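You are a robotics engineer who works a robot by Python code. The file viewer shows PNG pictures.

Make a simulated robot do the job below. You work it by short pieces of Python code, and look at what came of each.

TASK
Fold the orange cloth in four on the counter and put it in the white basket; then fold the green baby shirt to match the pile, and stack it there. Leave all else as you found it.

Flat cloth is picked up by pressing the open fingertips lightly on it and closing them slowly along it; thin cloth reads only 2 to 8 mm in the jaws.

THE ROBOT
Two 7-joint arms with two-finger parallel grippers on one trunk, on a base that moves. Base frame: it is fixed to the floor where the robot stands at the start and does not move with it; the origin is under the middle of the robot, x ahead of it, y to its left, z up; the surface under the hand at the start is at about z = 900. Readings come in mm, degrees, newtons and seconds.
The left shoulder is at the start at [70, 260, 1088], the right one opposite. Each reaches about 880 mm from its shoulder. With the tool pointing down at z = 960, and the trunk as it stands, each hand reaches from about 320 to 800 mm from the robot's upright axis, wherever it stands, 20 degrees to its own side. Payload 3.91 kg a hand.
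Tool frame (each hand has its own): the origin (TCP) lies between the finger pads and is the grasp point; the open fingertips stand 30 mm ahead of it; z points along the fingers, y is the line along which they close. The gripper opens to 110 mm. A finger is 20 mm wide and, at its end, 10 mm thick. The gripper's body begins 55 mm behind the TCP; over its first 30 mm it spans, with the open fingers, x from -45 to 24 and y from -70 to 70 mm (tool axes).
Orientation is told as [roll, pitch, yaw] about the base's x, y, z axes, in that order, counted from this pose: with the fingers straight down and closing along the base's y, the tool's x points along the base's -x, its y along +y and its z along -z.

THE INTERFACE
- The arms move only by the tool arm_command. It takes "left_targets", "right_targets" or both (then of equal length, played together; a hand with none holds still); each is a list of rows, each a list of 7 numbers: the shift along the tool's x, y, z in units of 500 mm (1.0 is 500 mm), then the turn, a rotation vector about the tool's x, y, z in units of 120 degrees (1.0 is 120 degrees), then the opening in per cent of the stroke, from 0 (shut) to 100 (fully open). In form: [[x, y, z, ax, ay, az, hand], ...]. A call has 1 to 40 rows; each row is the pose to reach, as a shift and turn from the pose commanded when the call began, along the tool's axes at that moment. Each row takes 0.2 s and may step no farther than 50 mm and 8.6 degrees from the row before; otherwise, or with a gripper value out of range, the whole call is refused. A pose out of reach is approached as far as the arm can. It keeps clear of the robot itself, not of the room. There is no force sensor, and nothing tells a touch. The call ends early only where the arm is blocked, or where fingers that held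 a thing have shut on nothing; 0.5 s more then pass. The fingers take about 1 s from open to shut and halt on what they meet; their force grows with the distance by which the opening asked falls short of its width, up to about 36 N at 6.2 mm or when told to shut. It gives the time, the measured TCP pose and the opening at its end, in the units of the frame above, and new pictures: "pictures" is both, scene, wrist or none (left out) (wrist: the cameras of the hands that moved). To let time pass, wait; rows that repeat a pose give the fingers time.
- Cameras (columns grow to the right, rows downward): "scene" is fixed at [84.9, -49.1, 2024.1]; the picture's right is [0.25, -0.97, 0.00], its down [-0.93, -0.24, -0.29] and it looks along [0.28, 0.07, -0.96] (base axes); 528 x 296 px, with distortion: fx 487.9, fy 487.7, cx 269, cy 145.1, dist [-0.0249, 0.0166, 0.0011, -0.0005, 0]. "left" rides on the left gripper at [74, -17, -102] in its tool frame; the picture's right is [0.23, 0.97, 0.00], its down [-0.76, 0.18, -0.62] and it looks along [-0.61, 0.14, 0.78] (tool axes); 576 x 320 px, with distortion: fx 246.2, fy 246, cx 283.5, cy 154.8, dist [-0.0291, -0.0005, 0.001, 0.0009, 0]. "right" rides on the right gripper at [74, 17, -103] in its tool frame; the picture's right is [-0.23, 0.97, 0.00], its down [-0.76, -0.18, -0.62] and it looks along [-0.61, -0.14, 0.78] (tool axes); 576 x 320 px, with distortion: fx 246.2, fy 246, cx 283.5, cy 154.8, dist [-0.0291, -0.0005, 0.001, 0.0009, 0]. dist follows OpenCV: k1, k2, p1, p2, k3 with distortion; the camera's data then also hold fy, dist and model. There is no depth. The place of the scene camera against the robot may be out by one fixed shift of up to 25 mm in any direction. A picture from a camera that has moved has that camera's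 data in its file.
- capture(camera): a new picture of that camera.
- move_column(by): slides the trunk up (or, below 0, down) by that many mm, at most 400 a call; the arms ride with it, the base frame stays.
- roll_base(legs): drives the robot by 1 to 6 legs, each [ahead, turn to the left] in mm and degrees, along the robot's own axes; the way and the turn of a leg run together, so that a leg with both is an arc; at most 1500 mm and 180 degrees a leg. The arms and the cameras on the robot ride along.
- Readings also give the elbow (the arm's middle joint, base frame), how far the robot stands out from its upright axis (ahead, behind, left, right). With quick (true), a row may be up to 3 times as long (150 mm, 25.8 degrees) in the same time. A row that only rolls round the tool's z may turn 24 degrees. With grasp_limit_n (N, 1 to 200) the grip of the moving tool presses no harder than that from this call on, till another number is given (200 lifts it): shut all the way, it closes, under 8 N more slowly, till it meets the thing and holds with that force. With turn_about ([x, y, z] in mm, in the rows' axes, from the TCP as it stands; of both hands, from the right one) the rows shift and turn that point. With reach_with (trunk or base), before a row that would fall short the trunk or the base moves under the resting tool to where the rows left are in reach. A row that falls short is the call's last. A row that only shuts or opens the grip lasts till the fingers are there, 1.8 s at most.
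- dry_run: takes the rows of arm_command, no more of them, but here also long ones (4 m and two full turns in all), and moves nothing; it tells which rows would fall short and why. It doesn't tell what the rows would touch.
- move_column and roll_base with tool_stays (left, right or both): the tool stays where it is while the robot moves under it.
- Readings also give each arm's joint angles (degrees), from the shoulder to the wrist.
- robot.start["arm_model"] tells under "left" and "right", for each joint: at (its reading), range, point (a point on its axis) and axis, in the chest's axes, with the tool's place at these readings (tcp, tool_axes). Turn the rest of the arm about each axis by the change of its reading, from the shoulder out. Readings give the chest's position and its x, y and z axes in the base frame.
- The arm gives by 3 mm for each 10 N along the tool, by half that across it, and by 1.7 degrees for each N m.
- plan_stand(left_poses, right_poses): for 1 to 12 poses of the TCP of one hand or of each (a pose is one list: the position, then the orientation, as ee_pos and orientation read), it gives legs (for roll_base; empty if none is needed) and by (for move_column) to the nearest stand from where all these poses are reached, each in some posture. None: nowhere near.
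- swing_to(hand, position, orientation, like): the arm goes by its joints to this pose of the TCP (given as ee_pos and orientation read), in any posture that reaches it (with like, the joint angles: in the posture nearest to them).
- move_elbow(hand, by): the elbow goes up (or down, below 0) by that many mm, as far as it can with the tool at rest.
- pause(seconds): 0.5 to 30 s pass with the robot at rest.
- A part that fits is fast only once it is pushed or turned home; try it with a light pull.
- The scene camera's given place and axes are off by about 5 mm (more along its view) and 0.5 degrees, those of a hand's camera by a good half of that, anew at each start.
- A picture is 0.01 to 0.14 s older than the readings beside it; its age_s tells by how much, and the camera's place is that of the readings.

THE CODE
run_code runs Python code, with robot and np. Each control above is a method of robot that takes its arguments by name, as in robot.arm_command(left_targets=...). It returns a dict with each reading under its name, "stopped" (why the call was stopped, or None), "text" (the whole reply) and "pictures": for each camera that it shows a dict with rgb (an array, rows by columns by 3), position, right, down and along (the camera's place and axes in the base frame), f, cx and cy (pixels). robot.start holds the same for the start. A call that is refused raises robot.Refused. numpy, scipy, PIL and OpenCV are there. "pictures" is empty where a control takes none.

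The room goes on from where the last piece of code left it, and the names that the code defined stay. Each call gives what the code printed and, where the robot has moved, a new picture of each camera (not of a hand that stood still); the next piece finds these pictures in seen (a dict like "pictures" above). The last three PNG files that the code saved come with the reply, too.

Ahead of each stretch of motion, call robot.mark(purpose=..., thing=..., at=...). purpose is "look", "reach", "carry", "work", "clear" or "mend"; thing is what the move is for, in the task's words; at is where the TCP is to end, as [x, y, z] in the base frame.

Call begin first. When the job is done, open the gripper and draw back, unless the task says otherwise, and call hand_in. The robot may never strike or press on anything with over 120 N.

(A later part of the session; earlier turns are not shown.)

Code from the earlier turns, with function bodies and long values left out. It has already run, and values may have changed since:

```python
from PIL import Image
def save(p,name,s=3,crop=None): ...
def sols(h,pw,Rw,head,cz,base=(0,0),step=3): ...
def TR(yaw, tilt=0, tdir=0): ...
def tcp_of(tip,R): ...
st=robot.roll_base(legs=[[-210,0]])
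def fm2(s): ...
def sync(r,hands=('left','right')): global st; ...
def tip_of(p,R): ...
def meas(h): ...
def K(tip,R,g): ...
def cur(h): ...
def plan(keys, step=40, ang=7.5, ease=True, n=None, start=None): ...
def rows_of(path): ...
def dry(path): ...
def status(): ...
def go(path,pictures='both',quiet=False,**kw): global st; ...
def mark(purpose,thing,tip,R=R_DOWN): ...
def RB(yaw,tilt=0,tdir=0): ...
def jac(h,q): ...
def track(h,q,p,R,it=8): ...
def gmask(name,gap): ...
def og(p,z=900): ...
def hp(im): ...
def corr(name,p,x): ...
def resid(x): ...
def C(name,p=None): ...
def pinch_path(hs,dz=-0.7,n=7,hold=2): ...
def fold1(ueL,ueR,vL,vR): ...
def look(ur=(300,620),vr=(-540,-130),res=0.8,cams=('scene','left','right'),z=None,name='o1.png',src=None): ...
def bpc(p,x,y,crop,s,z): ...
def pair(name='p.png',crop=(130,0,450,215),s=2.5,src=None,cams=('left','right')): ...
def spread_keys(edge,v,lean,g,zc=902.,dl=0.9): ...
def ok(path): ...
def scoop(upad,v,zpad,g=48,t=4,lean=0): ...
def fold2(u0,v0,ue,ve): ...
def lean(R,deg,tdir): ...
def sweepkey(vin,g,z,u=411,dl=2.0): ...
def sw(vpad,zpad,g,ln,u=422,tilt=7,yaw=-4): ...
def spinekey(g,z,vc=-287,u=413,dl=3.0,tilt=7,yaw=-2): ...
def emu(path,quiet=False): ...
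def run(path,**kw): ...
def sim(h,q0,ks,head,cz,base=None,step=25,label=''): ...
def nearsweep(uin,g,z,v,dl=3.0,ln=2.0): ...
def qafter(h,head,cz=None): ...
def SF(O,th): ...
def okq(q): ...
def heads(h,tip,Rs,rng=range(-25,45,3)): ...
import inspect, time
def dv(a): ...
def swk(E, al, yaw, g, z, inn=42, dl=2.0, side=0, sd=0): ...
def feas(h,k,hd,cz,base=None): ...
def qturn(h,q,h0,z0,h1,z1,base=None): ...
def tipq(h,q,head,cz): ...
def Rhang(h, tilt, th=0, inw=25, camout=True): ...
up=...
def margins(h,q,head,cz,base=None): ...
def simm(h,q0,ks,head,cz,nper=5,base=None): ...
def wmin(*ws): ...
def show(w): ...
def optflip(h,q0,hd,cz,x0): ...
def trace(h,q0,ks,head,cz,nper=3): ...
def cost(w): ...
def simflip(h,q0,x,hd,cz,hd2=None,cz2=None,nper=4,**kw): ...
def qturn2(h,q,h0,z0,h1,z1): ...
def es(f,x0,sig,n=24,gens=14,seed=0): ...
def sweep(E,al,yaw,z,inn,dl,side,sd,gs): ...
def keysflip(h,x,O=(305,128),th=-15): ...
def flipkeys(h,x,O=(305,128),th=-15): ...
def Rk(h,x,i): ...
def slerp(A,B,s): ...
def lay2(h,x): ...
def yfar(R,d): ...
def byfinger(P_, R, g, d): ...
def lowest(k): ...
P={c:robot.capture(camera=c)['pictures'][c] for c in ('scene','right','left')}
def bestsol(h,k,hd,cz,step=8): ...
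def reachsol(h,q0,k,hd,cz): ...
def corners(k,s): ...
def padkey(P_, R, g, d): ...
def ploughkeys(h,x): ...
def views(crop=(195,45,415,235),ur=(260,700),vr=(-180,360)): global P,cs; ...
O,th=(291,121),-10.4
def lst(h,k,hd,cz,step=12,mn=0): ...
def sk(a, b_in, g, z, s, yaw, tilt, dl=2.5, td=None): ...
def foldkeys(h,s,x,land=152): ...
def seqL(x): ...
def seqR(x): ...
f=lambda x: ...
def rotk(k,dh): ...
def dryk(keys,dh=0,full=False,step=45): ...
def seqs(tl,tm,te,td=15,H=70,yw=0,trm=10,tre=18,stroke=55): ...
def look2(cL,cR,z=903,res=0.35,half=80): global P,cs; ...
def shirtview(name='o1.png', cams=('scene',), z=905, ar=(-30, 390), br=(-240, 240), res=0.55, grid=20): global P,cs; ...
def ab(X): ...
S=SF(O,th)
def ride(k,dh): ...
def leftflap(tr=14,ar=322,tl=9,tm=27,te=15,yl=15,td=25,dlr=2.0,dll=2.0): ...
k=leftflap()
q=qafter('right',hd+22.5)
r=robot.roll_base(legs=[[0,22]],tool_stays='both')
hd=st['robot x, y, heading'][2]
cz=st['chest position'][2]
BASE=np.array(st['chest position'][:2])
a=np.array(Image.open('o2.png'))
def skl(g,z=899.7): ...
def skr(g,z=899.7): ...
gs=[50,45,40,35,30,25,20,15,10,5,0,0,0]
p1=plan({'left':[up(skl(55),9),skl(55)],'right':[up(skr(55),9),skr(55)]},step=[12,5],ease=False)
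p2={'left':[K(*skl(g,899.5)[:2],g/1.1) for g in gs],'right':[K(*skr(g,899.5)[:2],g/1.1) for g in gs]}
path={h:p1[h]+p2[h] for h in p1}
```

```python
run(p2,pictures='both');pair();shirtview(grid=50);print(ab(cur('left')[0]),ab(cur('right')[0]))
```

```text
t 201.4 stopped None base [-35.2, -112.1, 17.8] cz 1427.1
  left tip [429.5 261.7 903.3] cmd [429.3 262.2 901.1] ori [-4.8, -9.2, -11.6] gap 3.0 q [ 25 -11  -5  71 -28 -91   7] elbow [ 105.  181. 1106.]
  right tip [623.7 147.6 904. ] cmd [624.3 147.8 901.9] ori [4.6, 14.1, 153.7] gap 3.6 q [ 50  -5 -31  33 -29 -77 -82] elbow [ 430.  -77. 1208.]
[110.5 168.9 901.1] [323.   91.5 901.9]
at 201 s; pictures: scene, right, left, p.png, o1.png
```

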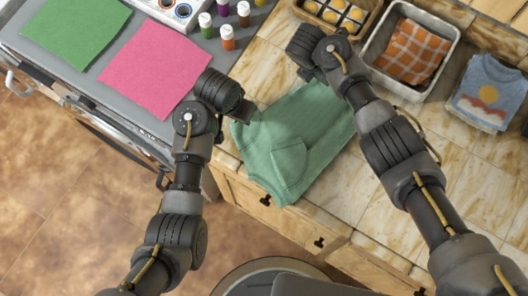

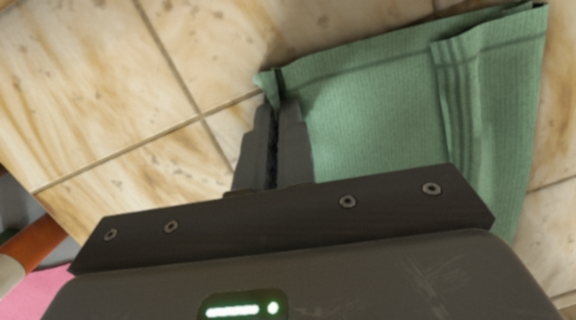

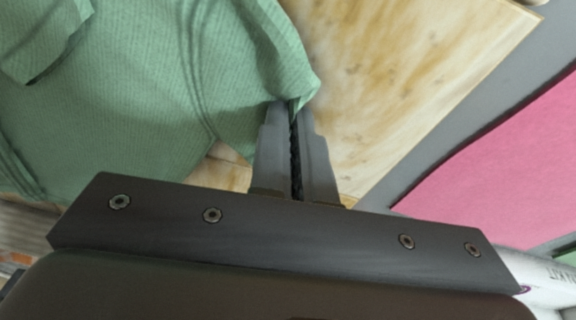

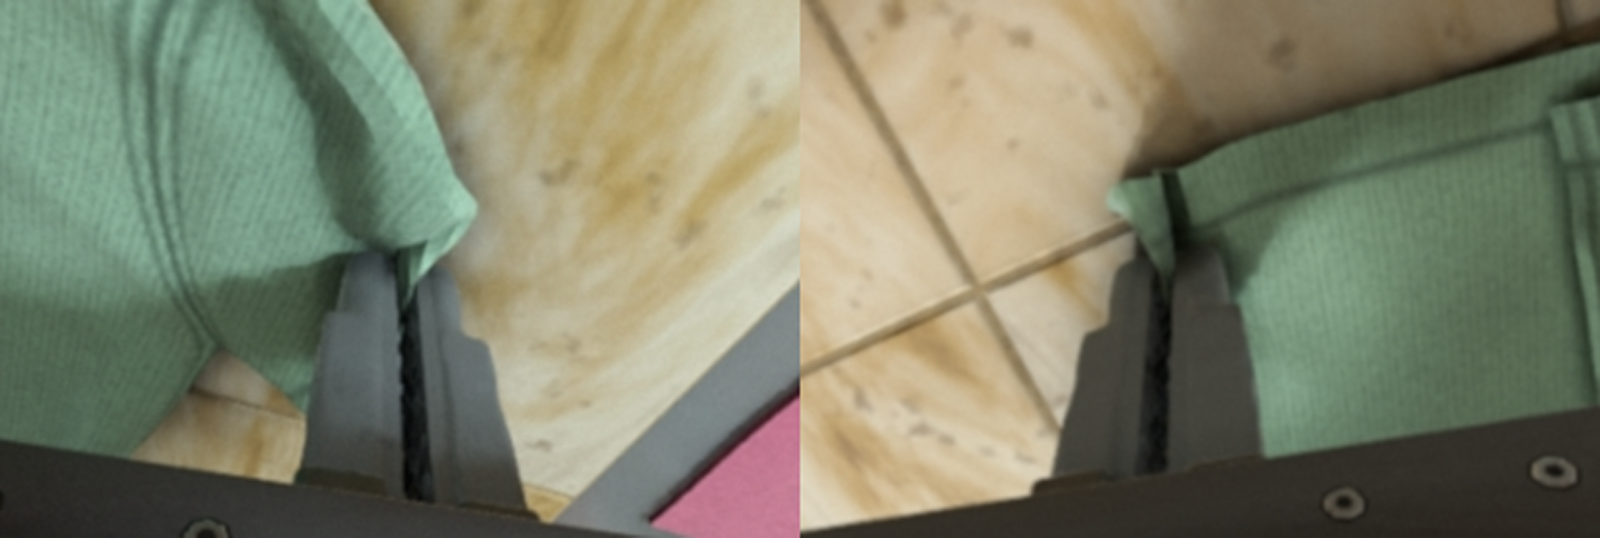

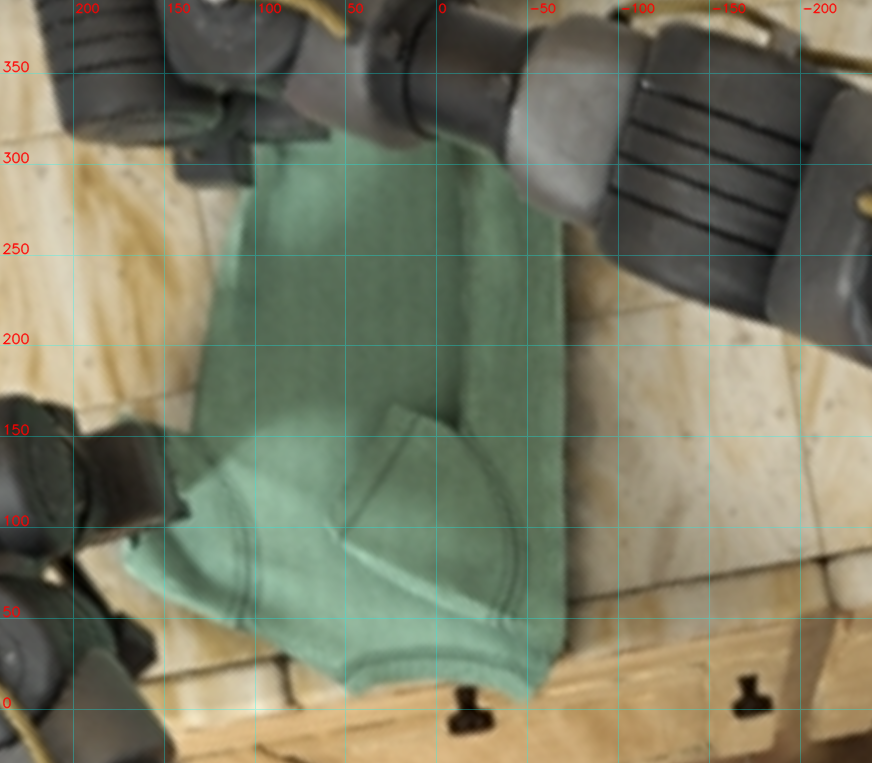

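```python
kl=[K(S(110,b_,903+h_),TR(th+y_,t_,th+d_),0) for b_,h_,t_,d_,y_ in ((150,44,21,25,12),(78,76,28,25,8),(10,56,24,25,4),(-19,19,16,15,3))]
kr=[K(S(323,b_,903+h_),TR(th+180,t_,th),0) for b_,h_,t_ in ((87,20,14),(72,35,14),(57,29,14),(53,14,13))]
path=plan({'left':kl,'right':kr},step=20,ang=5);emu(path);dry(path)
mark('work','green baby shirt',kl[-1][0],kl[-1][1])
run(path,pictures='both');shirtview(grid=50);save(np.hstack([P[c]['rgb'] for c in ('left','right')]),'p.png',1.5)
```

```text
left OK elbow v min 136.0 end [  42.  136. 1072.] wrist v min 73.0 cab 287.0 cnt 149.0 err 0.0 margin 12.0 q end [ 14.  -9. -39.  92. -25. -92.  23.]
right OK elbow v min -136.0 end [ 418. -136. 1155.] wrist v min 42.0 cab 160.0 cnt 180.0 err 0.0 margin 19.0 q end [ 40.   1. -21.  56. -41. -87. -77.]
dry 15 rows: every row is in reach
t 207.4 stopped None base [-35.2, -112.1, 17.8] cz 1427.8
  left tip [395.4  77.4 922.3] cmd [394.9  77.5 922. ] ori [3.5, -15.6, -24.9] gap 3.0 q [  65   -4 -102   86  -68  -38  132] elbow [ 217.  283. 1262.]
  right tip [617.2 109.5 917.1] cmd [617.4 109.9 917. ] ori [-0.2, 13.0, 152.6] gap 3.6 q [ 39   1 -20  57 -42 -87 -77] elbow [ 418. -137. 1153.]
at 207 s; pictures: scene, right, left, o1.png, p.png
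```

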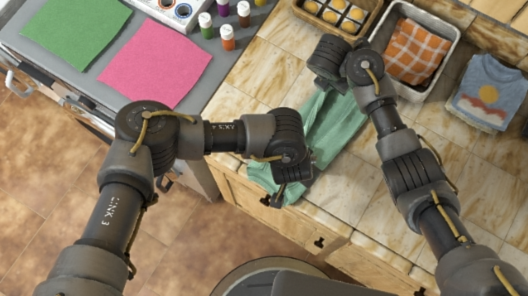

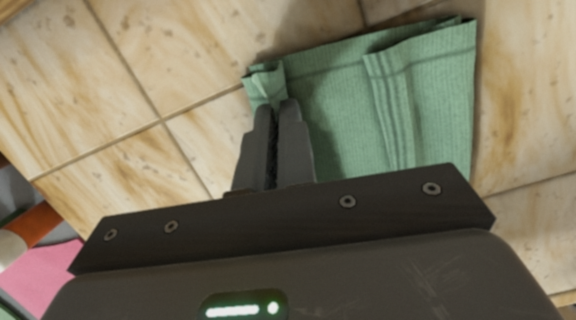

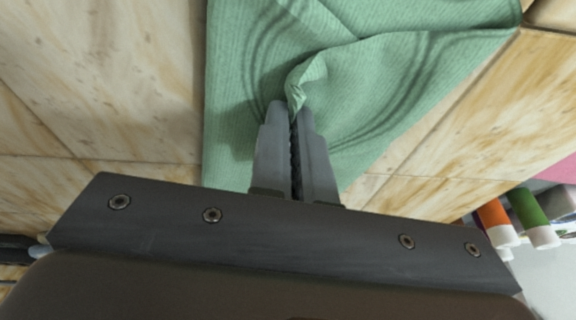

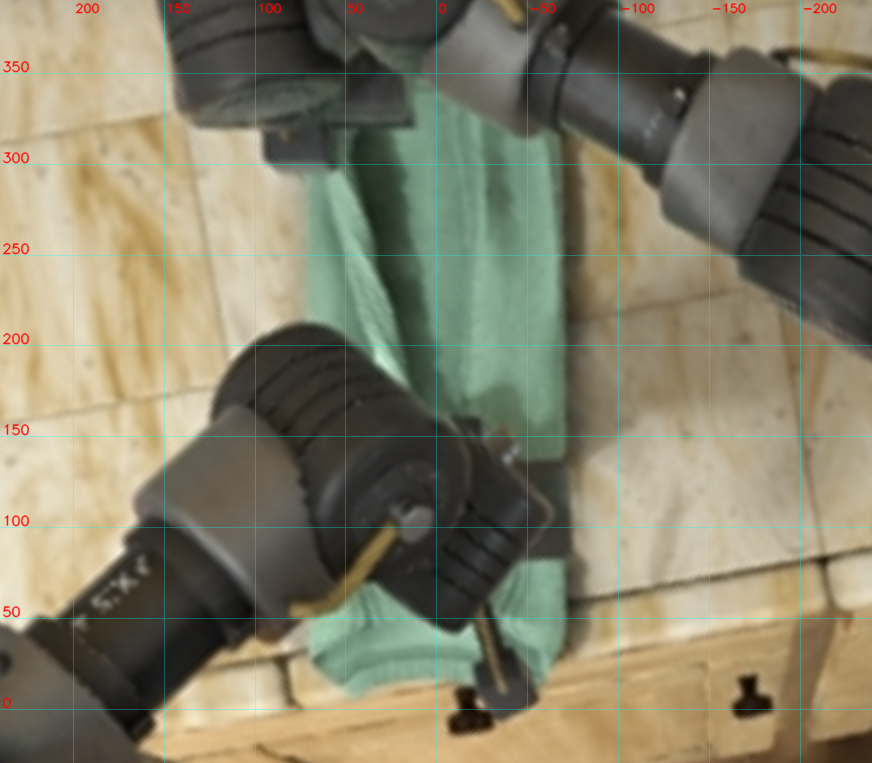

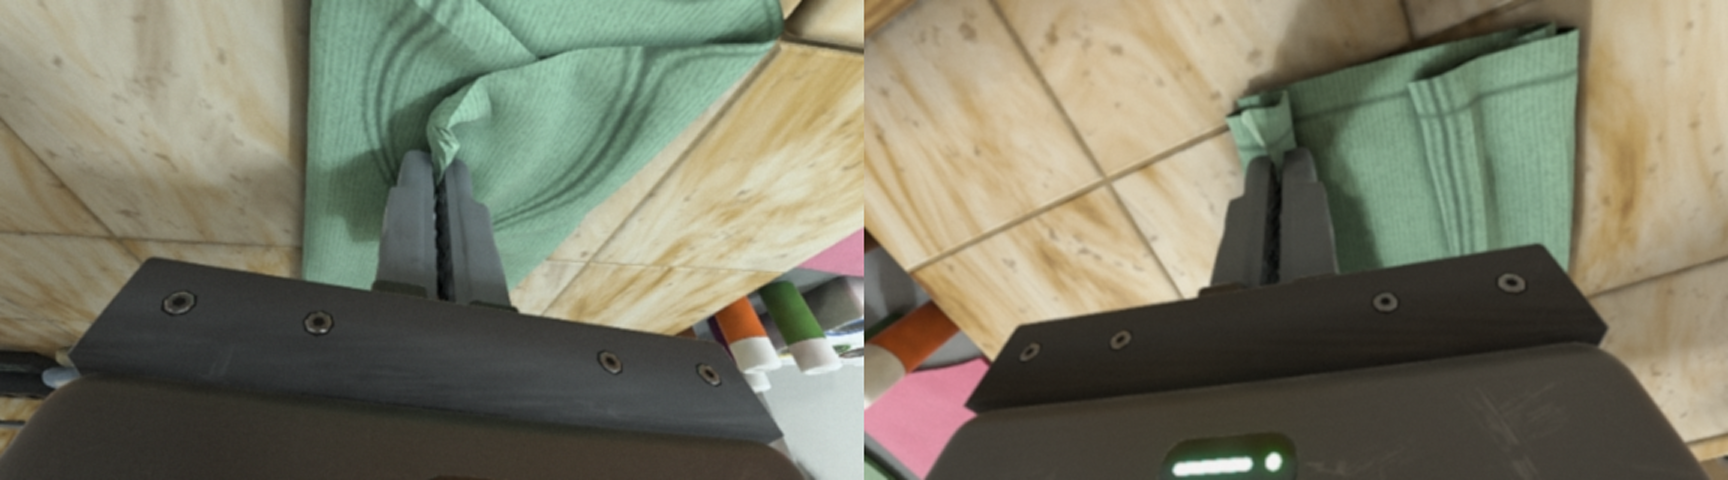

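```python
RL=TR(th+3,13,th+5);RRr=TR(th+180,12,th)
kl=[K(S(108,-19-26,920),RL,55/1.1)];kr=[K(S(323,53-26,912.5),RRr,54/1.1)]
path=plan({'left':kl,'right':kr},n=5,ease=False);emu(path)
mark('clear','green baby shirt',kl[-1][0],kl[-1][1])
run(path,pictures='both');save(np.hstack([st['pictures'][c]['rgb'] for c in ('left','right')]),'p.png',1.5)
```

```text
left OK elbow v min 269.0 end [ 221.  269. 1257.] wrist v min 57.0 cab 251.0 cnt 243.0 err 0.0 margin 15.0 q end [  64.   -6. -101.   84.  -69.  -35.  133.]
right OK elbow v min -154.0 end [ 408. -154. 1137.] wrist v min 15.0 cab 179.0 cnt 162.0 err 0.0 margin 24.0 q end [ 36.   2. -15.  62. -45. -90. -78.]
t 209.0 stopped None base [-35.2, -112.1, 17.8] cz 1427.8
  left tip [388.2  52.2 920.1] cmd [388.2  52.3 920. ] ori [0.6, -13.0, -24.5] gap 54.8 q [  64   -6 -101   84  -69  -35  133] elbow [ 220.  268. 1257.]
  right tip [612.3  84.  912.9] cmd [612.7  84.3 912.5] ori [0.0, 12.0, 152.7] gap 54.1 q [ 36   2 -15  62 -45 -90 -77] elbow [ 408. -154. 1137.]
at 209 s; pictures: scene, right, left, p.png
```

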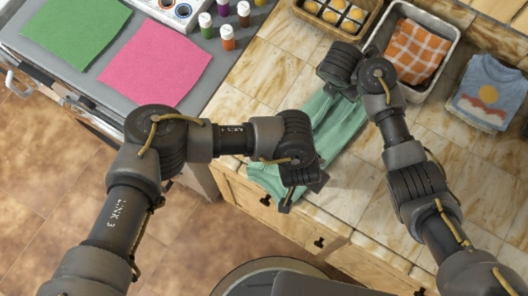

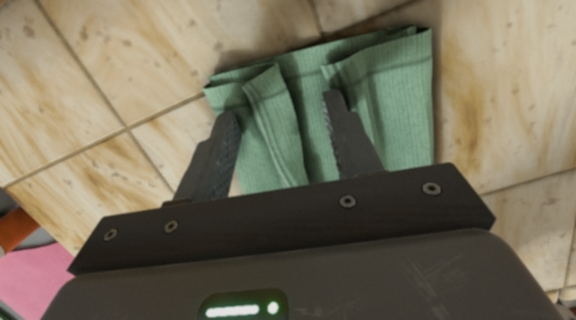

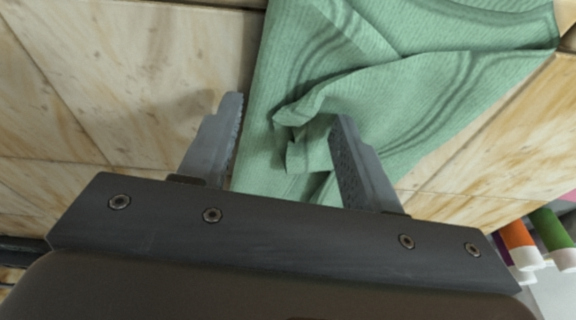

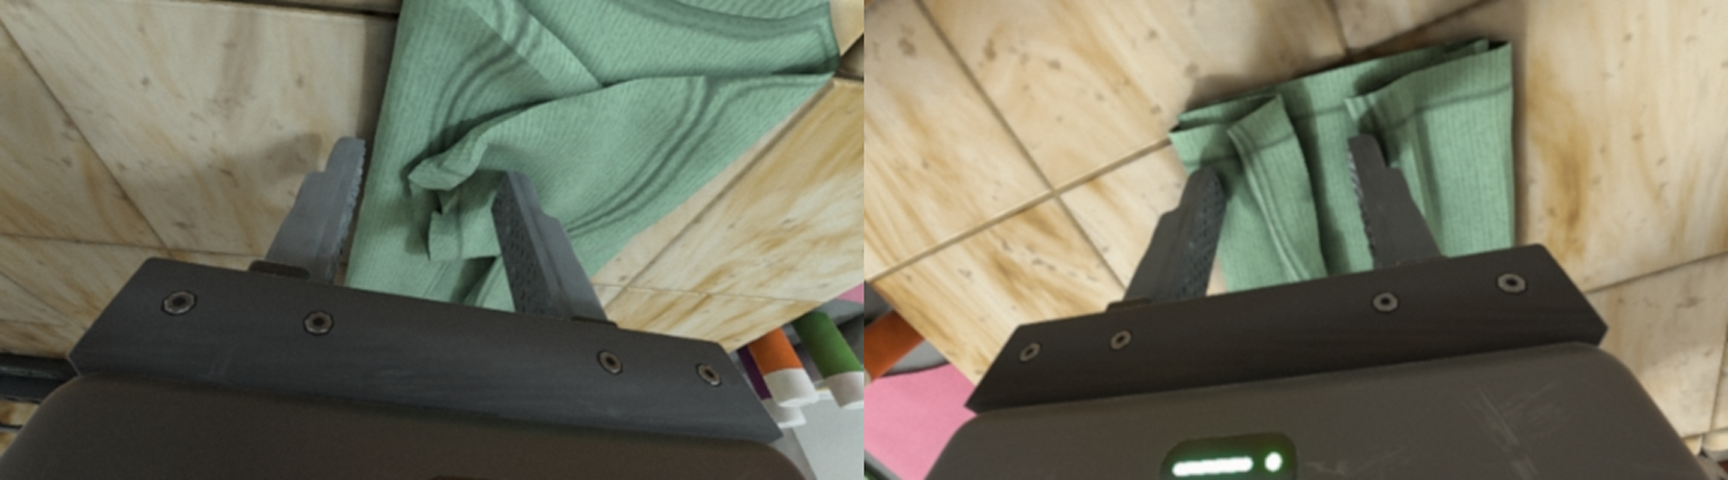

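```python
RRs=lean(RRr,12,th-90);RLs=lean(RL,8,th-90)
kr=[padkey(S(326,50,908.5),lean(RRr,6,th-90),52,80)[0],padkey(S(330,14,908),RRs,50,80)[0],padkey(S(330,6,930),RRs,50,80)[0]]
kl=[padkey(S(104,-22,914),lean(RL,4,th-90),52,80)[0],padkey(S(98,-58,912),RLs,44,80)[0],padkey(S(98,-62,936),RLs,44,80)[0]]
path=plan({'left':kl,'right':kr},step=[8,11,14],ang=5);emu(path);dry(path)
run(path,pictures='both');shirtview(grid=50);save(np.hstack([P[c]['rgb'] for c in ('left','right')]),'p.png',1.5)
```

```text
left OK elbow v min 273.0 end [ 216.  276. 1254.] wrist v min 50.0 cab 248.0 cnt 237.0 err 0.0 margin 15.0 q end [ 63.  -5. -97.  89. -69. -31. 136.]
right OK elbow v min -148.0 end [ 402. -142. 1139.] wrist v min 13.0 cab 166.0 cnt 164.0 err 0.0 margin 8.0 q end [  36.   -1.   -8.   64.  -49. -107.  -81.]
dry 8 rows: every row is in reach
t 211.3 stopped None base [-35.2, -112.1, 17.8] cz 1428.0
  left tip [373.1  15.6 942.5] cmd [372.5  15.8 942.4] ori [-7.7, -12.3, -22.6] gap 43.9 q [ 63  -5 -98  89 -69 -31 136] elbow [ 217.  275. 1256.]
  right tip [611.1  38.1 939.6] cmd [611.3  38.4 939.3] ori [12.0, 11.7, 155.2] gap 51.2 q [  35   -1   -7   64  -50 -107  -81] elbow [ 400. -143. 1138.]
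at 211 s; pictures: scene, right, left, o1.png, p.png
```

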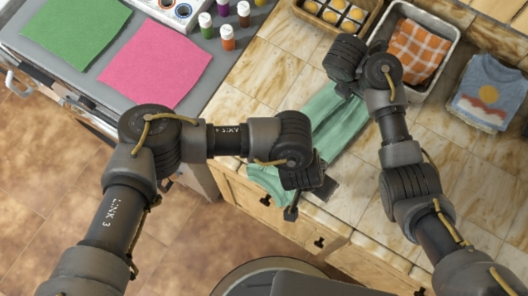

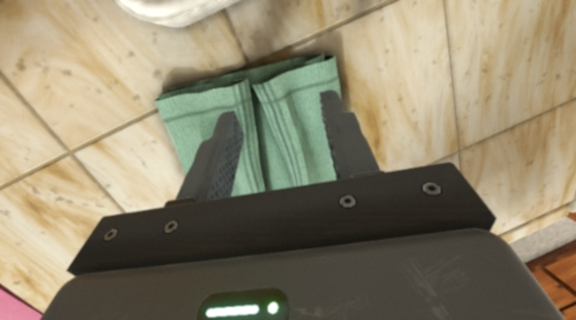

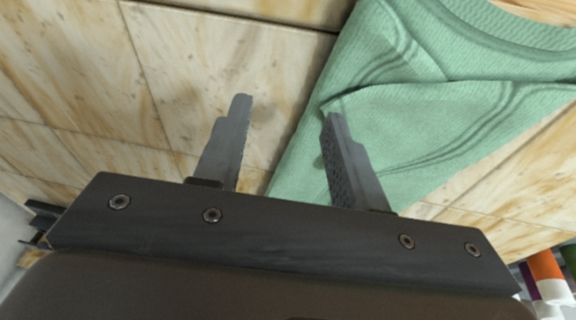

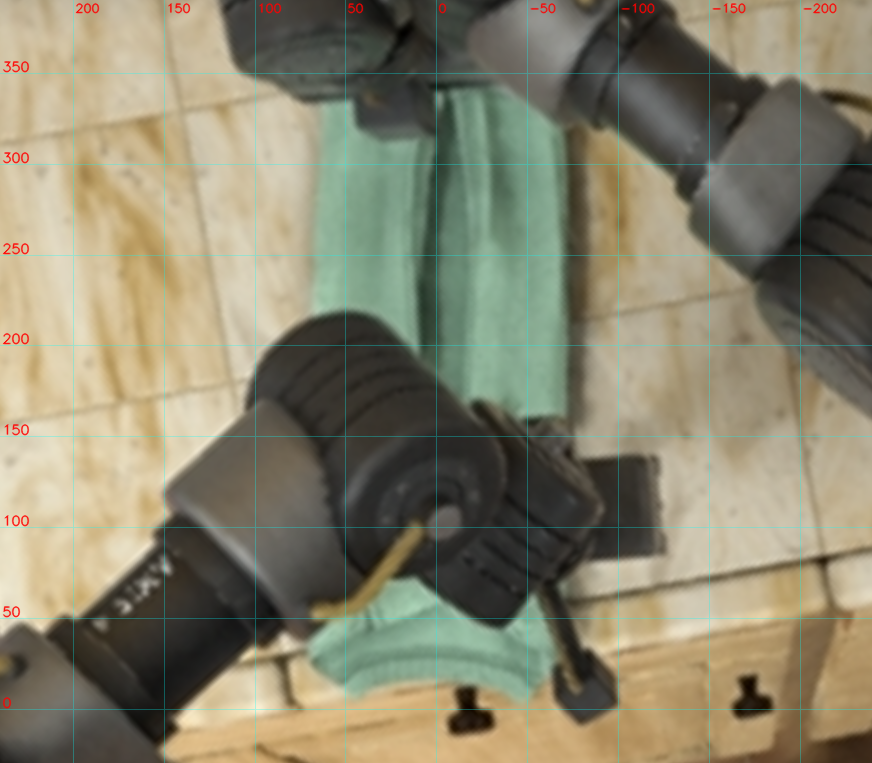

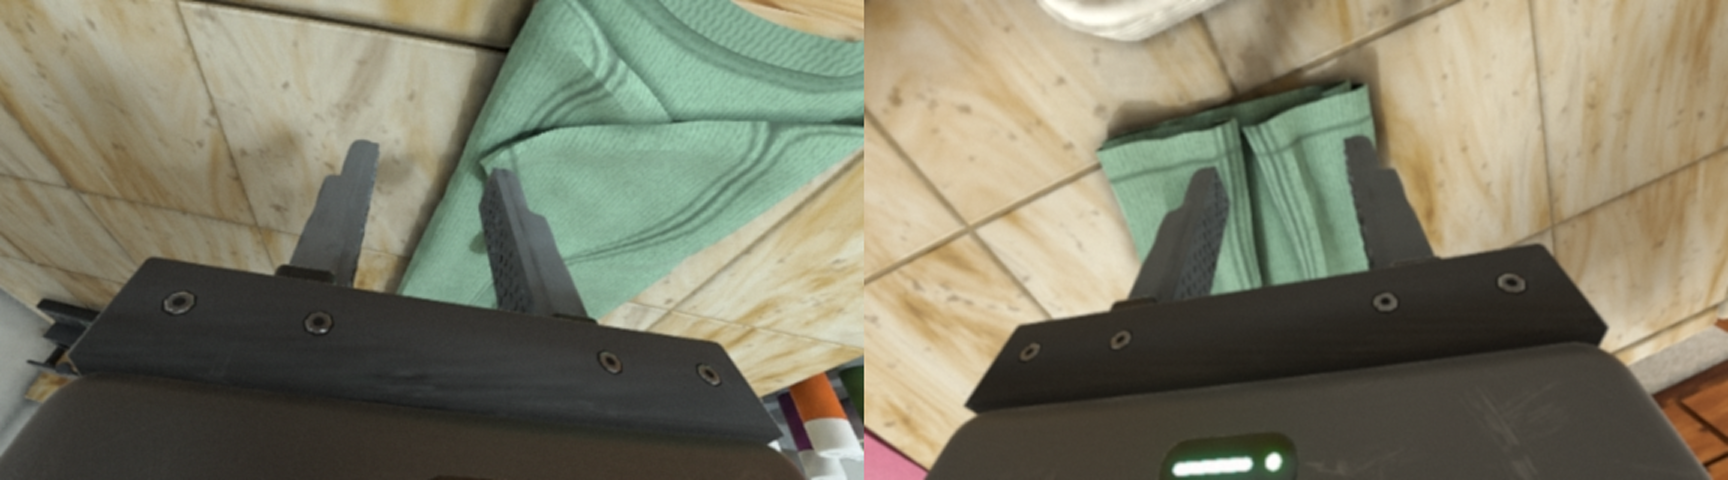

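```python
shirtview('o2.png',('right',),z=908,ar=(260,400),br=(-100,100),res=0.25)
def hk(s,g,z,lat,ain=311,dl=4.0,bb=46,bc=-3):
    yaw=th-90*s;ang=min(5,np.degrees(dl/(g+10)))
    R=lean(TR(yaw,lat,th-90*s),ang,th+180)
    return K(S(ain+g/2,bc+s*bb,z+10*np.sin(np.radians(abs(lat)))),R,g/1.1)
def halfkeys(h,x):
    s=1 if h=='left' else -1;yaw=th-90*s;b_=-3+46*s
    k0=hk(s,55,900,x[0]);k1=hk(s,8,900,x[0])
    R=lambda i:TR(yaw+x[3*i+3],x[3*i+1],th+x[3*i+2])
    return [up(k0,35),k0,k1,K(S(285,b_,962),R(0),0),K(S(195,b_,1008),R(1),0),K(S(78,b_,932),R(2),0),K(S(50,b_,930),R(3),50)]
qL=np.array(st['left_joint angles']);qR=np.array(st['right_joint angles']);HX={}
t0=time.time()
for h2,c2 in ((-8,1428),(-4,1385)):
    for h,q,x0 in (('right',qR,[12, 25,35,0, 38,35,0, 30,45,0, 24,60,0.]),('left',qL,[10, 18,-20,0, 30,-15,0, 20,-20,0, 14,-30,0.])):
        x0=np.array(x0);q0=qafter(h,h2,c2);sg=np.r_[3,np.tile([15,25,10],4)]
        f=lambda x:2*cost(simm(h,q0,halfkeys(h,x),h2,c2,3)[1])+np.sum(((x-x0)/sg)**2)
        b=es(f,x0,sg*.6,n=24,gens=12);HX[h,h2]=b[1];print(h2,c2,h,q0.round(),round(b[0]),b[1].round(),round(time.time()-t0));trace(h,q0,halfkeys(h,b[1]),h2,c2)
```

```text
-8 1428 right [  62.  -23.  -34.    2.   -1.  -72. -120.] 119 [21. 12. 46. -6. 34. 35. -1. 34. 53. -4. 24. 53.  6.] 7
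   right [614.   7. 939.] [  71.  -23.   96.   41.   66.  -19. -167.] elbow [ 425. -191. 1305.] err:-426 J4:-13 J2:-6 J7:3
   right [614.   7. 904.] [  67.  -20.  117.   11.   56.    5. -165.] elbow [ 418. -208. 1272.] err:-91 J2:-6 J4:-4 J3:3
   right [591.  11. 904.] [ 144.  -23. -122.    2.   84. -115. -172.] elbow [ 290. -159. 1692.] err:-3298 J4:-13 wall:-12 J2:-6
   right [562.  16. 962.] [  36.  -23.  -20.   54.   78.  -78. -111.] elbow [ 308. -171. 1168.] err:-1333 cab:-21 J3:-17 J4:-13
   right [ 473.   33. 1008.] [ 35.  -6. -83.  93.  84. -93. -68.] elbow [ 314. -259. 1126.] err:-41 J2:-11 J5:-4 cam:12
   right [358.  54. 932.] [  3.  -9. -64.  98.  58. -69. -63.] elbow [ 129. -268. 1061.] J5:-4 J2:1 cam:12 err:15
   right [330.  59. 930.] [ 16. -10. -81.  93.  77. -86. -70.] elbow [ 200. -251. 1077.] J2:0 J5:3 err:15 cam:16
-8 1428 left [ 62.  20. -97. 113. -73. -41. 161.] 3935 [ 13.   7. -41.  -7.  39. -12.   3.  28. -37.   3.  19. -48.  -8.] 14
   left [631.  97. 937.] [  73.   -9. -147.   14.  -26.   62.   52.] elbow [ 383.  129. 1296.] err:-149 J3:-27 J4:-1 J2:8
   left [631.  97. 902.] [  65.  -11. -147.    2.   -7.   74.   69.] elbow [ 360.  112. 1250.] err:-307 J3:-27 J4:-13 J2:6
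   left [608. 102. 902.] [  71.   -8. -147.   16.  -27.   59.   51.] elbow [ 377.  134. 1280.] err:-134 J3:-27 J4:-13 J2:5
   left [578. 107. 962.] [  84.   11. -121.   68.  -51.    6.   34.] elbow [ 388.  257. 1375.] J3:-18 J4:7 J2:10 cab:14
   left [ 490.  123. 1008.] [  78.   40. -119.  117.  -19.  -44.   32.] elbow [ 285.  419. 1350.] J3:1 err:15 cab:17 J4:25
   left [375. 144. 932.] [  72.   47. -124.  117.  -18.  -30.   30.] elbow [ 242.  448. 1324.] J3:-4 err:15 J4:24 cab:45
   left [347. 149. 930.] [  76.   43. -127.  118.  -30.  -27.   31.] elbow [ 268.  432. 1341.] J3:-7 err:15 J4:24 cab:49
-4 1385 right [ 58. -20. -33.  26. -34. -87. -90.] 61 [ 9. 27. 28.  1. 41. 42.  0. 33. 45. -1. 24. 70.  0.] 21
   right [614.   7. 937.] [ 41. -18.  -5.  57.  -7. -96. -45.] elbow [ 351. -182. 1132.] J2:-4 cam:5 J4:12 err:15
   right [614.   7. 902.] [ 41. -17.  -5.  50.  -7. -90. -45.] elbow [ 352. -186. 1131.] J2:-3 cam:6 err:15 J6:19
   right [591.  11. 902.] [ 37. -18.  -5.  56.  -7. -93. -44.] elbow [ 335. -183. 1118.] J2:-4 cam:9 err:15 J6:22
   right [562.  16. 962.] [ 28.  -3. -43.  90.  -1. -92. -24.] elbow [ 310. -268. 1065.] J2:-4 cam:8 err:15 cnt:16
   right [ 473.   33. 1008.] [ 31.   9. -67. 113.   6. -90.  -2.] elbow [ 332. -335. 1067.] J2:9 cam:10 cnt:13 err:15
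   right [358.  54. 932.] [ 30.   5. -84. 109.   8. -92.  14.] elbow [ 312. -313. 1057.] cam:10 cnt:14 err:15 J2:17
   right [330.  59. 930.] [  8.  -4. -55. 110.   5. -94. -16.] elbow [ 181. -286. 1016.] J2:6 cam:8 cnt:10 err:15
-4 1385 left [ 67.  15. -95. 116. -79. -35. 167.] 4556 [ 14.   7. -30.  -5.  35. -20.  -3.  25.  -2.  10.  11. -32.   2.] 28
   left [631.  97. 937.] [  77.  -13. -147.   15.  -23.   67.   56.] elbow [ 373.  134. 1280.] err:-182 J3:-27 J4:-0 J2:4
   left [631.  97. 902.] [  72.  -10. -147.    9.   -4.   71.   72.] elbow [ 362.  148. 1247.] err:-221 J3:-27 J4:-6 J2:4
   left [608. 102. 902.] [  75.  -12. -147.   18.  -27.   63.   51.] elbow [ 369.  138. 1267.] err:-154 J3:-27 J4:-10 J2:5
   left [578. 107. 962.] [  91.    4. -126.   68.  -50.   12.   40.] elbow [ 377.  243. 1372.] J3:-20 J2:7 J4:10 err:15
   left [ 490.  123. 1008.] [  90.   34. -122.  115.  -28.  -29.   39.] elbow [ 287.  411. 1371.] J3:-4 err:15 cab:18 J2:26
   left [375. 144. 932.] [  83.   30. -129.  125.  -39.  -50.   64.] elbow [ 297.  392. 1324.] J3:-9 err:15 J4:17 J5:41
   left [347. 149. 930.] [  88.   29. -130.  122.  -44.  -27.   60.] elbow [ 304.  389. 1352.] J3:-10 err:15 J4:17 J5:36
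at 211 s; pictures: o2.png
```

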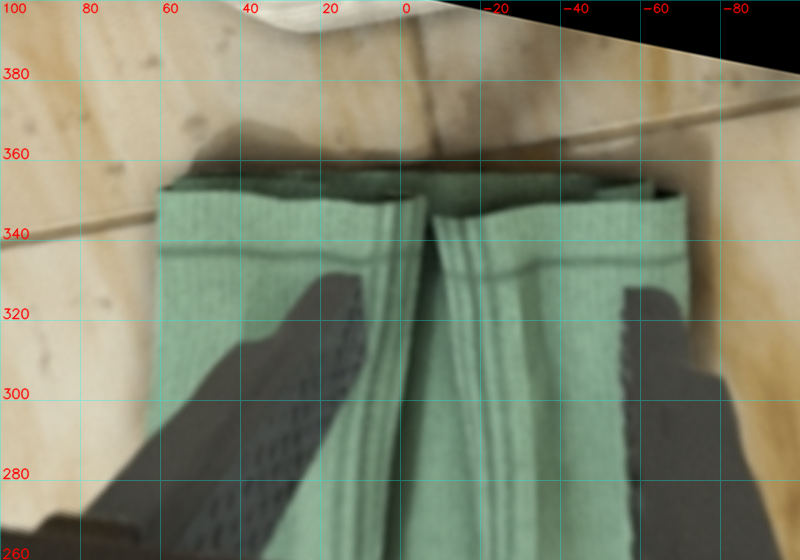

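```python
def hk(s,g,z,lat,ain=311,dl=4.0,bb=44,bc=-5):
    yaw=th-90*s;ang=min(5,np.degrees(dl/(g+10)))
    R=lean(TR(yaw,lat,th-90*s),ang,th+180)
    return K(S(ain+g/2,bc+s*bb,z+10*np.sin(np.radians(abs(lat)))),R,g/1.1)
for h2,c2 in ((-4,1428),(-4,1385),(0,1360),(4,1340)):
    for h,s in (('left',1),('right',-1)):
        L=[(x['q'].round().astype(int).tolist(),round(min(margins(h,x['q'],h2,c2).values()))) for x in sols(h,tcp_of(*hk(s,55,900,10)[:2]),hk(s,55,900,10)[1],h2,c2,BASE,step=15)]
        print(h2,c2,h,L)
```

```text
-4 1428 left []
-4 1428 right [([45, -22, 1, 35, 29, -77, -81], -7), ([42, -19, -3, 40, 15, -80, -66], -5), ([41, -17, -4, 41, -1, -81, -51], -3), ([43, -15, -5, 39, -17, -80, -36], 0), ([46, -12, -8, 34, -31, -76, -21], 3), ([51, -10, -16, 25, -44, -67, -6], 6), ([73, -13, -135, 27, -42, 31, 84], -15), ([76, -12, -147, 35, -29, 33, 99], -27)]
-4 1385 left []
-4 1385 right [([43, -21, -6, 46, 33, -87, -81], -7), ([41, -19, -6, 50, 17, -89, -66], -5), ([40, -18, -5, 51, 0, -90, -51], -4), ([41, -16, -3, 50, -18, -89, -36], -2), ([43, -14, -2, 46, -34, -87, -21], 0), ([47, -12, -5, 40, -48, -82, -6], 3), ([53, -9, -15, 30, -60, -71, 9], 7), ([62, -8, -40, 18, -66, -46, 24], 3), ([72, -11, -96, 19, -66, 5, 54], 4), ([75, -9, -111, 31, -59, 15, 69], 8), ([79, -8, -127, 40, -48, 23, 84], -7), ([83, -9, -142, 46, -33, 29, 99], -22)]
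0 1360 left []
0 1360 right [([46, -21, -6, 46, 67, -90, -111], -5), ([42, -18, -11, 53, 54, -95, -96], -3), ([40, -16, -11, 58, 37, -97, -81], -2), ([38, -15, -8, 62, 19, -98, -66], -2), ([37, -15, -3, 63, 0, -98, -51], -2), ([38, -15, 2, 62, -19, -98, -36], -1), ([40, -14, 6, 58, -37, -97, -21], 0), ([43, -13, 7, 53, -54, -95, -6], 2), ([47, -10, 4, 46, -67, -90, 9], 5), ([52, -6, -8, 38, -77, -77, 24], 3), ([59, -1, -34, 35, -80, -52, 39], 0), ([67, 2, -67, 38, -77, -23, 54], 3), ([74, 3, -94, 46, -67, -1, 69], 13), ([82, 2, -116, 53, -54, 13, 84], 4), ([88, 0, -135, 58, -37, 22, 99], -15)]
4 1340 left []
4 1340 right [([45, -12, -20, 54, 77, -105, -111], 3), ([41, -11, -18, 62, 60, -105, -96], 4), ([38, -11, -14, 67, 42, -105, -81], 3), ([36, -11, -8, 71, 21, -104, -66], 2), ([35, -13, -1, 72, 0, -104, -51], 0), ([36, -14, 7, 71, -21, -104, -36], -2), ([38, -15, 14, 67, -41, -105, -21], -3), ([41, -15, 19, 62, -60, -105, -6], -3), ([44, -14, 23, 55, -76, -105, 9], -3), ([70, 11, -77, 54, -77, -14, 69], 3), ([81, 11, -107, 62, -60, 5, 84], 12), ([90, 8, -130, 67, -42, 17, 99], -10)]
at 211 s; pictures: none, as the robot has not moved
```

```python
def hk1(g,z,lat=0,ain=311,dl=4.0,b_=-8):
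    yaw=th+90;ang=min(5,np.degrees(dl/(g+10)))
    return K(S(ain+g/2,b_,z+10*np.sin(np.radians(abs(lat)))),lean(TR(yaw,lat,th+90),ang,th+180),g/1.1)
def half1(x):
    R=lambda i:TR(th+90+x[3*i+2],x[3*i],th+x[3*i+1]);k0=hk1(56,900,3)
    return [up(k0,30),k0,hk1(8,900,3),K(S(285,-7,955),R(0),0),K(S(195,-5,995),R(1),0),K(S(78,-3,932),R(2),0),K(S(50,-3,930),R(3),50)]
qR=np.array(st['right_joint angles']);qL=np.array(st['left_joint angles'])
x0=np.array([18,10,0, 35,10,0, 30,20,0, 20,40,0.]);sg=np.tile([12,15,6],4)
f=lambda x:2*cost(simm('right',qR,half1(x),hd,cz,4)[1])+np.sum(((x-x0)/sg)**2)
b=es(f,x0,sg*.6,n=24,gens=14);xh=b[1];print(round(b[0]),xh.round());trace('right',qR,half1(xh),hd,cz)
for tip,R in (((370,300,1000),TR(-90,20,-50)),((330,330,1000),TR(-70,20,-20)),((300,340,1000),TR(-60,20,0)),((380,320,990),TR(-70,25,10))):
    trace('left',qL,[K((372,60,975),TR(-20,15,-20),40),K(tip,R,40)],hd,cz)
```

```text
34 [20.  8. -2. 41. 30. -0. 24. 35.  1. 20. 43.  1.]
   right [622.  47. 931.] [  32.   -4.    6.   68.  -11. -101.  -36.] elbow [ 378. -140. 1124.] cam:-0 J6:8 J2:8 err:15
   right [622.  47. 901.] [ 32.  -3.   5.  63. -11. -95. -36.] elbow [ 379. -145. 1123.] cam:2 J2:8 J6:15 err:15
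   right [598.  51. 901.] [ 30.  -5.   5.  67. -11. -98. -36.] elbow [ 362. -142. 1115.] cam:4 J2:7 err:15 J6:17
   right [569.  58. 955.] [  24.    7.  -29.   92.   -6. -100.  -11.] elbow [ 367. -215. 1092.] cam:2 J2:7 J6:15 err:15
   right [481.  76. 995.] [ 34.  23. -71. 113.  -7. -99.  32.] elbow [ 445. -266. 1134.] cam:2 err:15 J6:15 J2:19
   right [366.  99. 932.] [ 20.  10. -64. 106.  -3. -99.  21.] elbow [ 346. -239. 1079.] cam:2 err:15 J6:15 cnt:20
   right [339. 104. 930.] [ 16.   7. -59. 107.  -3. -99.  16.] elbow [ 314. -238. 1068.] cam:3 err:15 J6:16 cnt:17
   left [372.  60. 975.] [ 69.  -1. -99.  98. -72. -32. 129.] elbow [ 219.  306. 1290.] J5:8 J2:12 err:15 J3:21
   left [ 370.  300. 1000.] [  81.   28. -106.   90.  -51.    0.   25.] elbow [ 101.  458. 1363.] J5:11 J3:14 err:15 J2:20
   left [372.  60. 975.] [ 69.  -1. -99.  98. -72. -32. 129.] elbow [ 219.  306. 1290.] J5:8 J2:12 err:15 J3:21
   left [ 330.  330. 1000.] [  78.   37. -103.  103.  -52.  -16.   45.] elbow [  46.  483. 1354.] J5:10 err:15 J3:17 J2:20
   left [372.  60. 975.] [ 69.  -1. -99.  98. -72. -32. 129.] elbow [ 219.  306. 1290.] J5:8 J2:12 err:15 J3:21
   left [ 300.  340. 1000.] [  77.   40. -103.  111.  -55.  -27.   58.] elbow [  28.  489. 1350.] J5:9 err:15 J3:17 J2:20
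   left [372.  60. 975.] [ 69.  -1. -99.  98. -72. -32. 129.] elbow [ 219.  306. 1290.] J5:8 J2:12 err:15 J3:21
   left [380. 320. 990.] [  79.   28. -109.  101.  -48.  -31.   49.] elbow [ 101.  456. 1352.] J5:9 J3:11 err:15 J2:19
at 211 s; pictures: none, as the robot has not moved
```

```python
k0=hk1(56,900,4)
path=plan({'right':[K((615,44,938),TR(th+135,12,40),51),K(k0[0]+[-2,0,30],TR(th+90,7,th+70),51)],'left':[K((372,130,985),TR(-35,18,-20),40),K((365,310,1000),TR(-85,22,-45),40)]},step=32,ang=7.5)
emu(path);dry(path)
mark('reach','green baby shirt',k0[0],k0[1])
run(path,pictures='both')
shirtview('o2.png',('right',),z=908,ar=(260,400),br=(-100,100),res=0.25);shirtview(grid=50,br=(-150,150),cams=('scene','left'),z=908)
```

```text
right OK elbow v min -169.0 end [ 359. -157. 1108.] wrist v min -52.0 cab 157.0 cnt 124.0 err 0.0 margin 8.0 q end [ 28.  -4.   4.  76. -14. -97. -33.]
left OK elbow v min 280.0 end [  83.  467. 1360.] wrist v min 53.0 cab 242.0 cnt 265.0 err 0.0 margin 15.0 q end [  80.   31. -105.   92.  -49.   -1.   28.]
dry 16 rows: every row is in reach
t 215.0 stopped None base [-35.2, -112.1, 17.8] cz 1428.2
  left tip [ 365.8  309.9 1000.6] cmd [ 365.  310. 1000.] ori [14.7, -17.0, -104.1] gap 43.9 q [  80   32 -105   92  -49   -1   28] elbow [  82.  467. 1359.]
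  right tip [619.8  46.9 930.8] cmd [620.1  47.  930.7] ori [-2.4, -6.4, 62.7] gap 54.5 q [ 28  -4   4  76 -14 -97 -32] elbow [ 359. -157. 1108.]
at 215 s; pictures: scene, right, left, o2.png, o1.png
```

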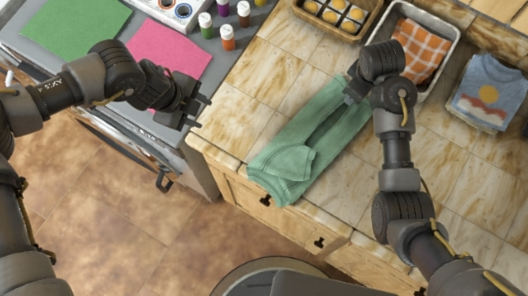

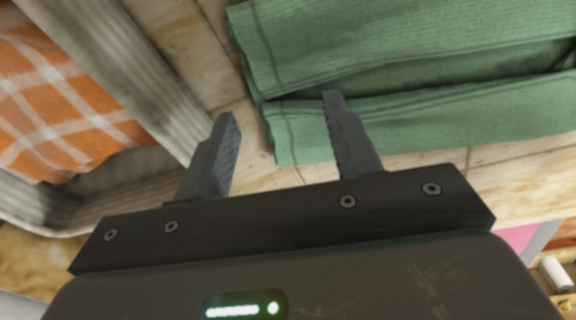

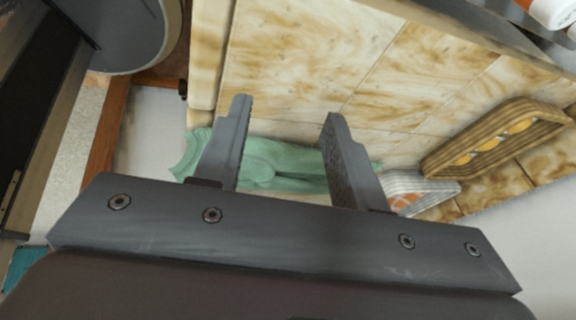

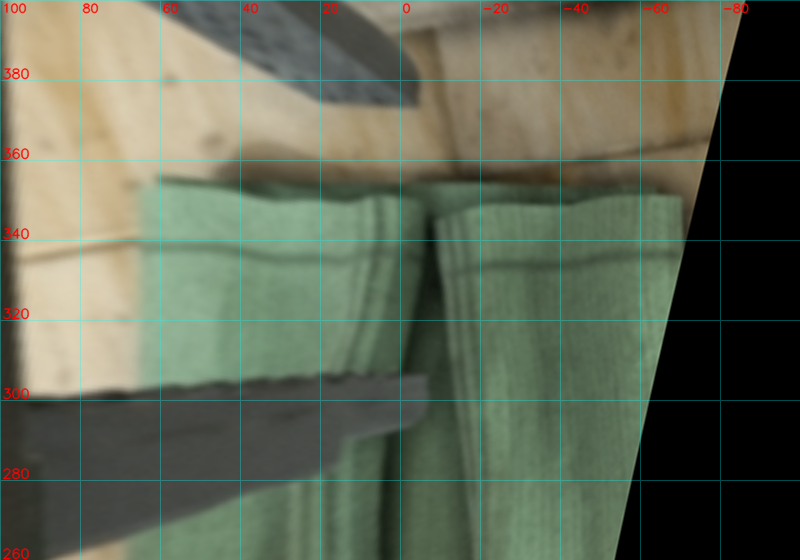

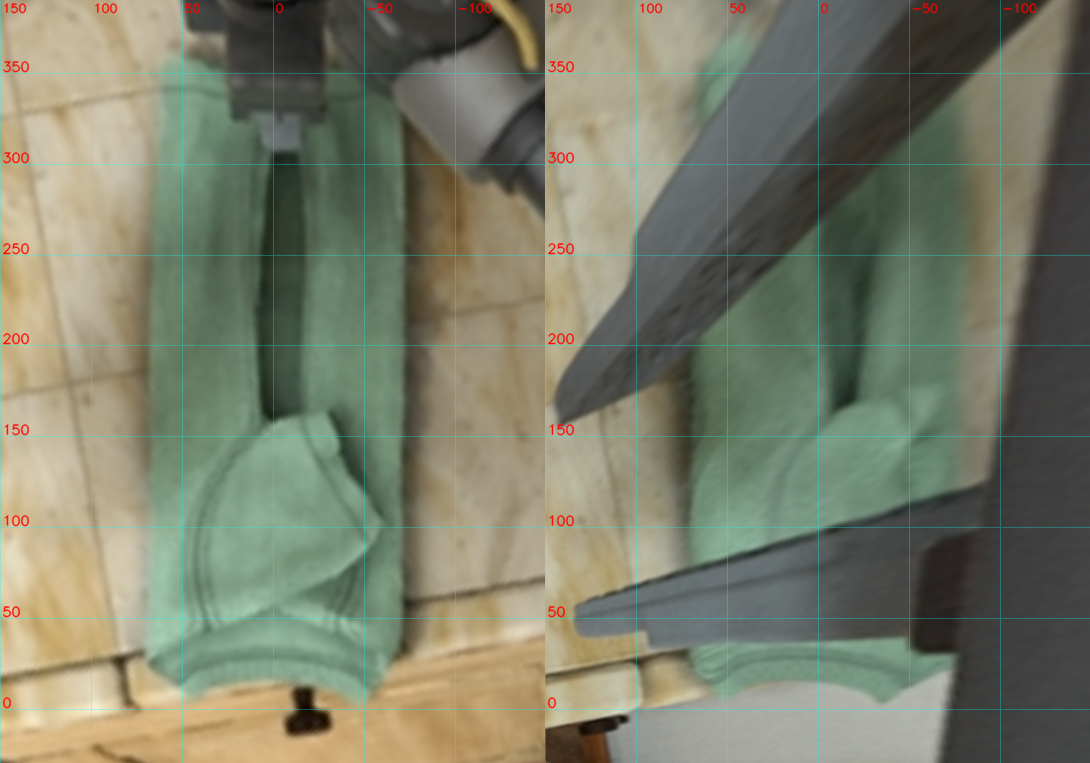

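```python
def hk1(g,z,lat=3,ain=311,dl=4.0,b_=-7.5):
    g=max(g,8);ang=min(6.5,np.degrees(dl/(g+10)))
    zc=z+(g+10)/2*np.sin(np.radians(ang))+10*np.sin(np.radians(abs(lat)))   # z is that of the outer finger
    return K(S(ain+g/2,b_,zc),lean(TR(th+90,lat,th+90),ang,th+180),g/1.1)
p1=plan({'right':[up(hk1(55,899),12),hk1(55,899)]},step=[12,5],ease=False)
gs=[50,45,40,35,30,25,20,15,10,5,0,0,0]
p2={'right':[K(*hk1(g,898.9)[:2],g/1.1) for g in gs]}
path={'right':p1['right']+p2['right']};emu(path);dry(path)
run(p1,pictures='wrist');save(st['pictures']['right'],'r.png',3.5,(150,0,430,200))
```

```text
right OK elbow v min -147.0 end [ 366. -139. 1119.] wrist v min -24.0 cab 171.0 cnt 143.0 err 0.0 margin 17.0 q end [ 31.  -5.   8.  65. -14. -98. -34.]
dry 17 rows: every row is in reach
t 216.2 stopped None base [-35.2, -112.2, 17.8] cz 1428.3
  left tip [ 365.   309.7 1000.4] cmd [ 365.  310. 1000.] ori [14.7, -16.9, -104.0] gap 43.9 q [  80   32 -105   92  -49   -2   28] elbow [  82.  467. 1359.]
  right tip [621.4  47.2 902.8] cmd [621.7  47.6 901.5] ori [3.7, -3.0, 62.2] gap 54.1 q [ 32  -3   6  63 -14 -96 -34] elbow [ 380. -144. 1125.]
at 216 s; pictures: scene, right, r.png
```

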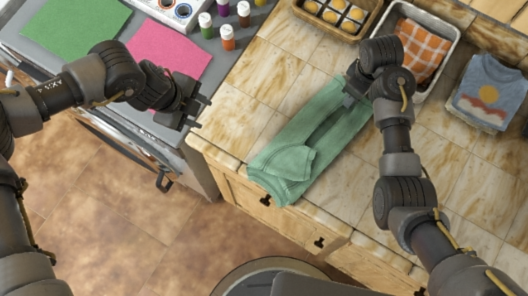

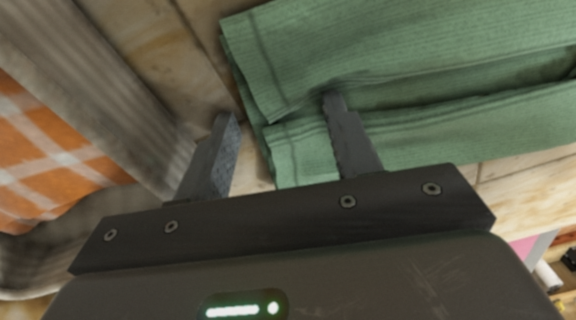

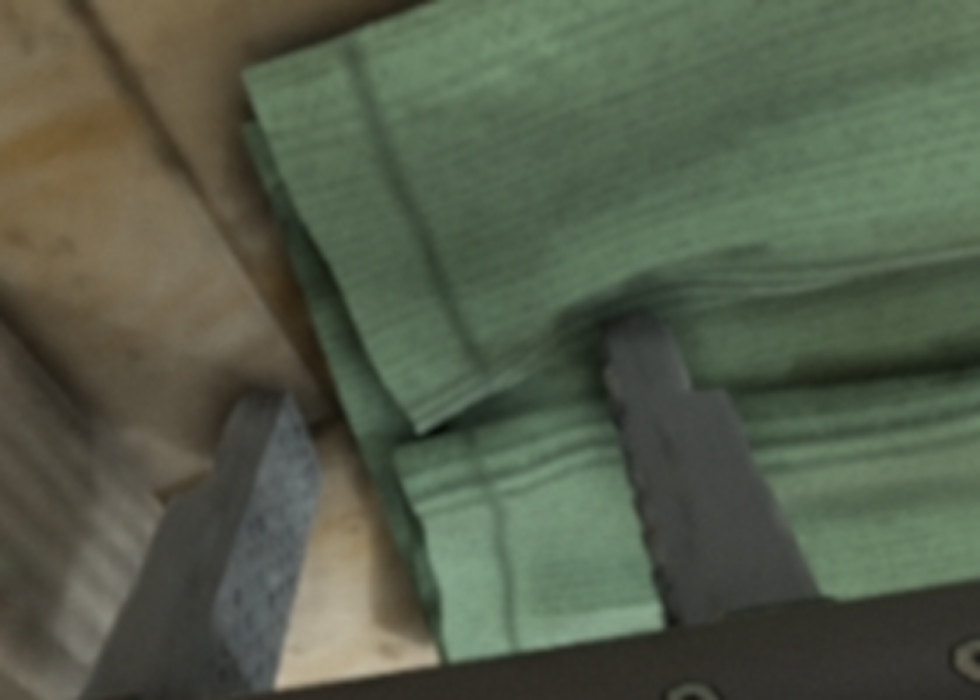

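```python
run(p2,pictures='both');save(st['pictures']['right'],'r.png',3.5,(150,0,430,200));shirtview(grid=50,br=(-150,150),cams=('scene',),z=908,res=0.5)
```

```text
t 224.0 stopped None base [-35.2, -112.1, 17.8] cz 1428.2
  left tip [ 364.8  309.6 1000.6] cmd [ 365.  310. 1000.] ori [14.7, -16.9, -104.0] gap 43.9 q [  80   32 -105   92  -49   -2   28] elbow [  81.  468. 1359.]
  right tip [599.8  51.8 903.3] cmd [598.6  51.8 900.4] ori [6.2, -3.0, 62.4] gap 5.9 q [ 31  -5   8  66 -14 -98 -34] elbow [ 367. -139. 1119.]
at 224 s; pictures: scene, right, r.png, o1.png
```

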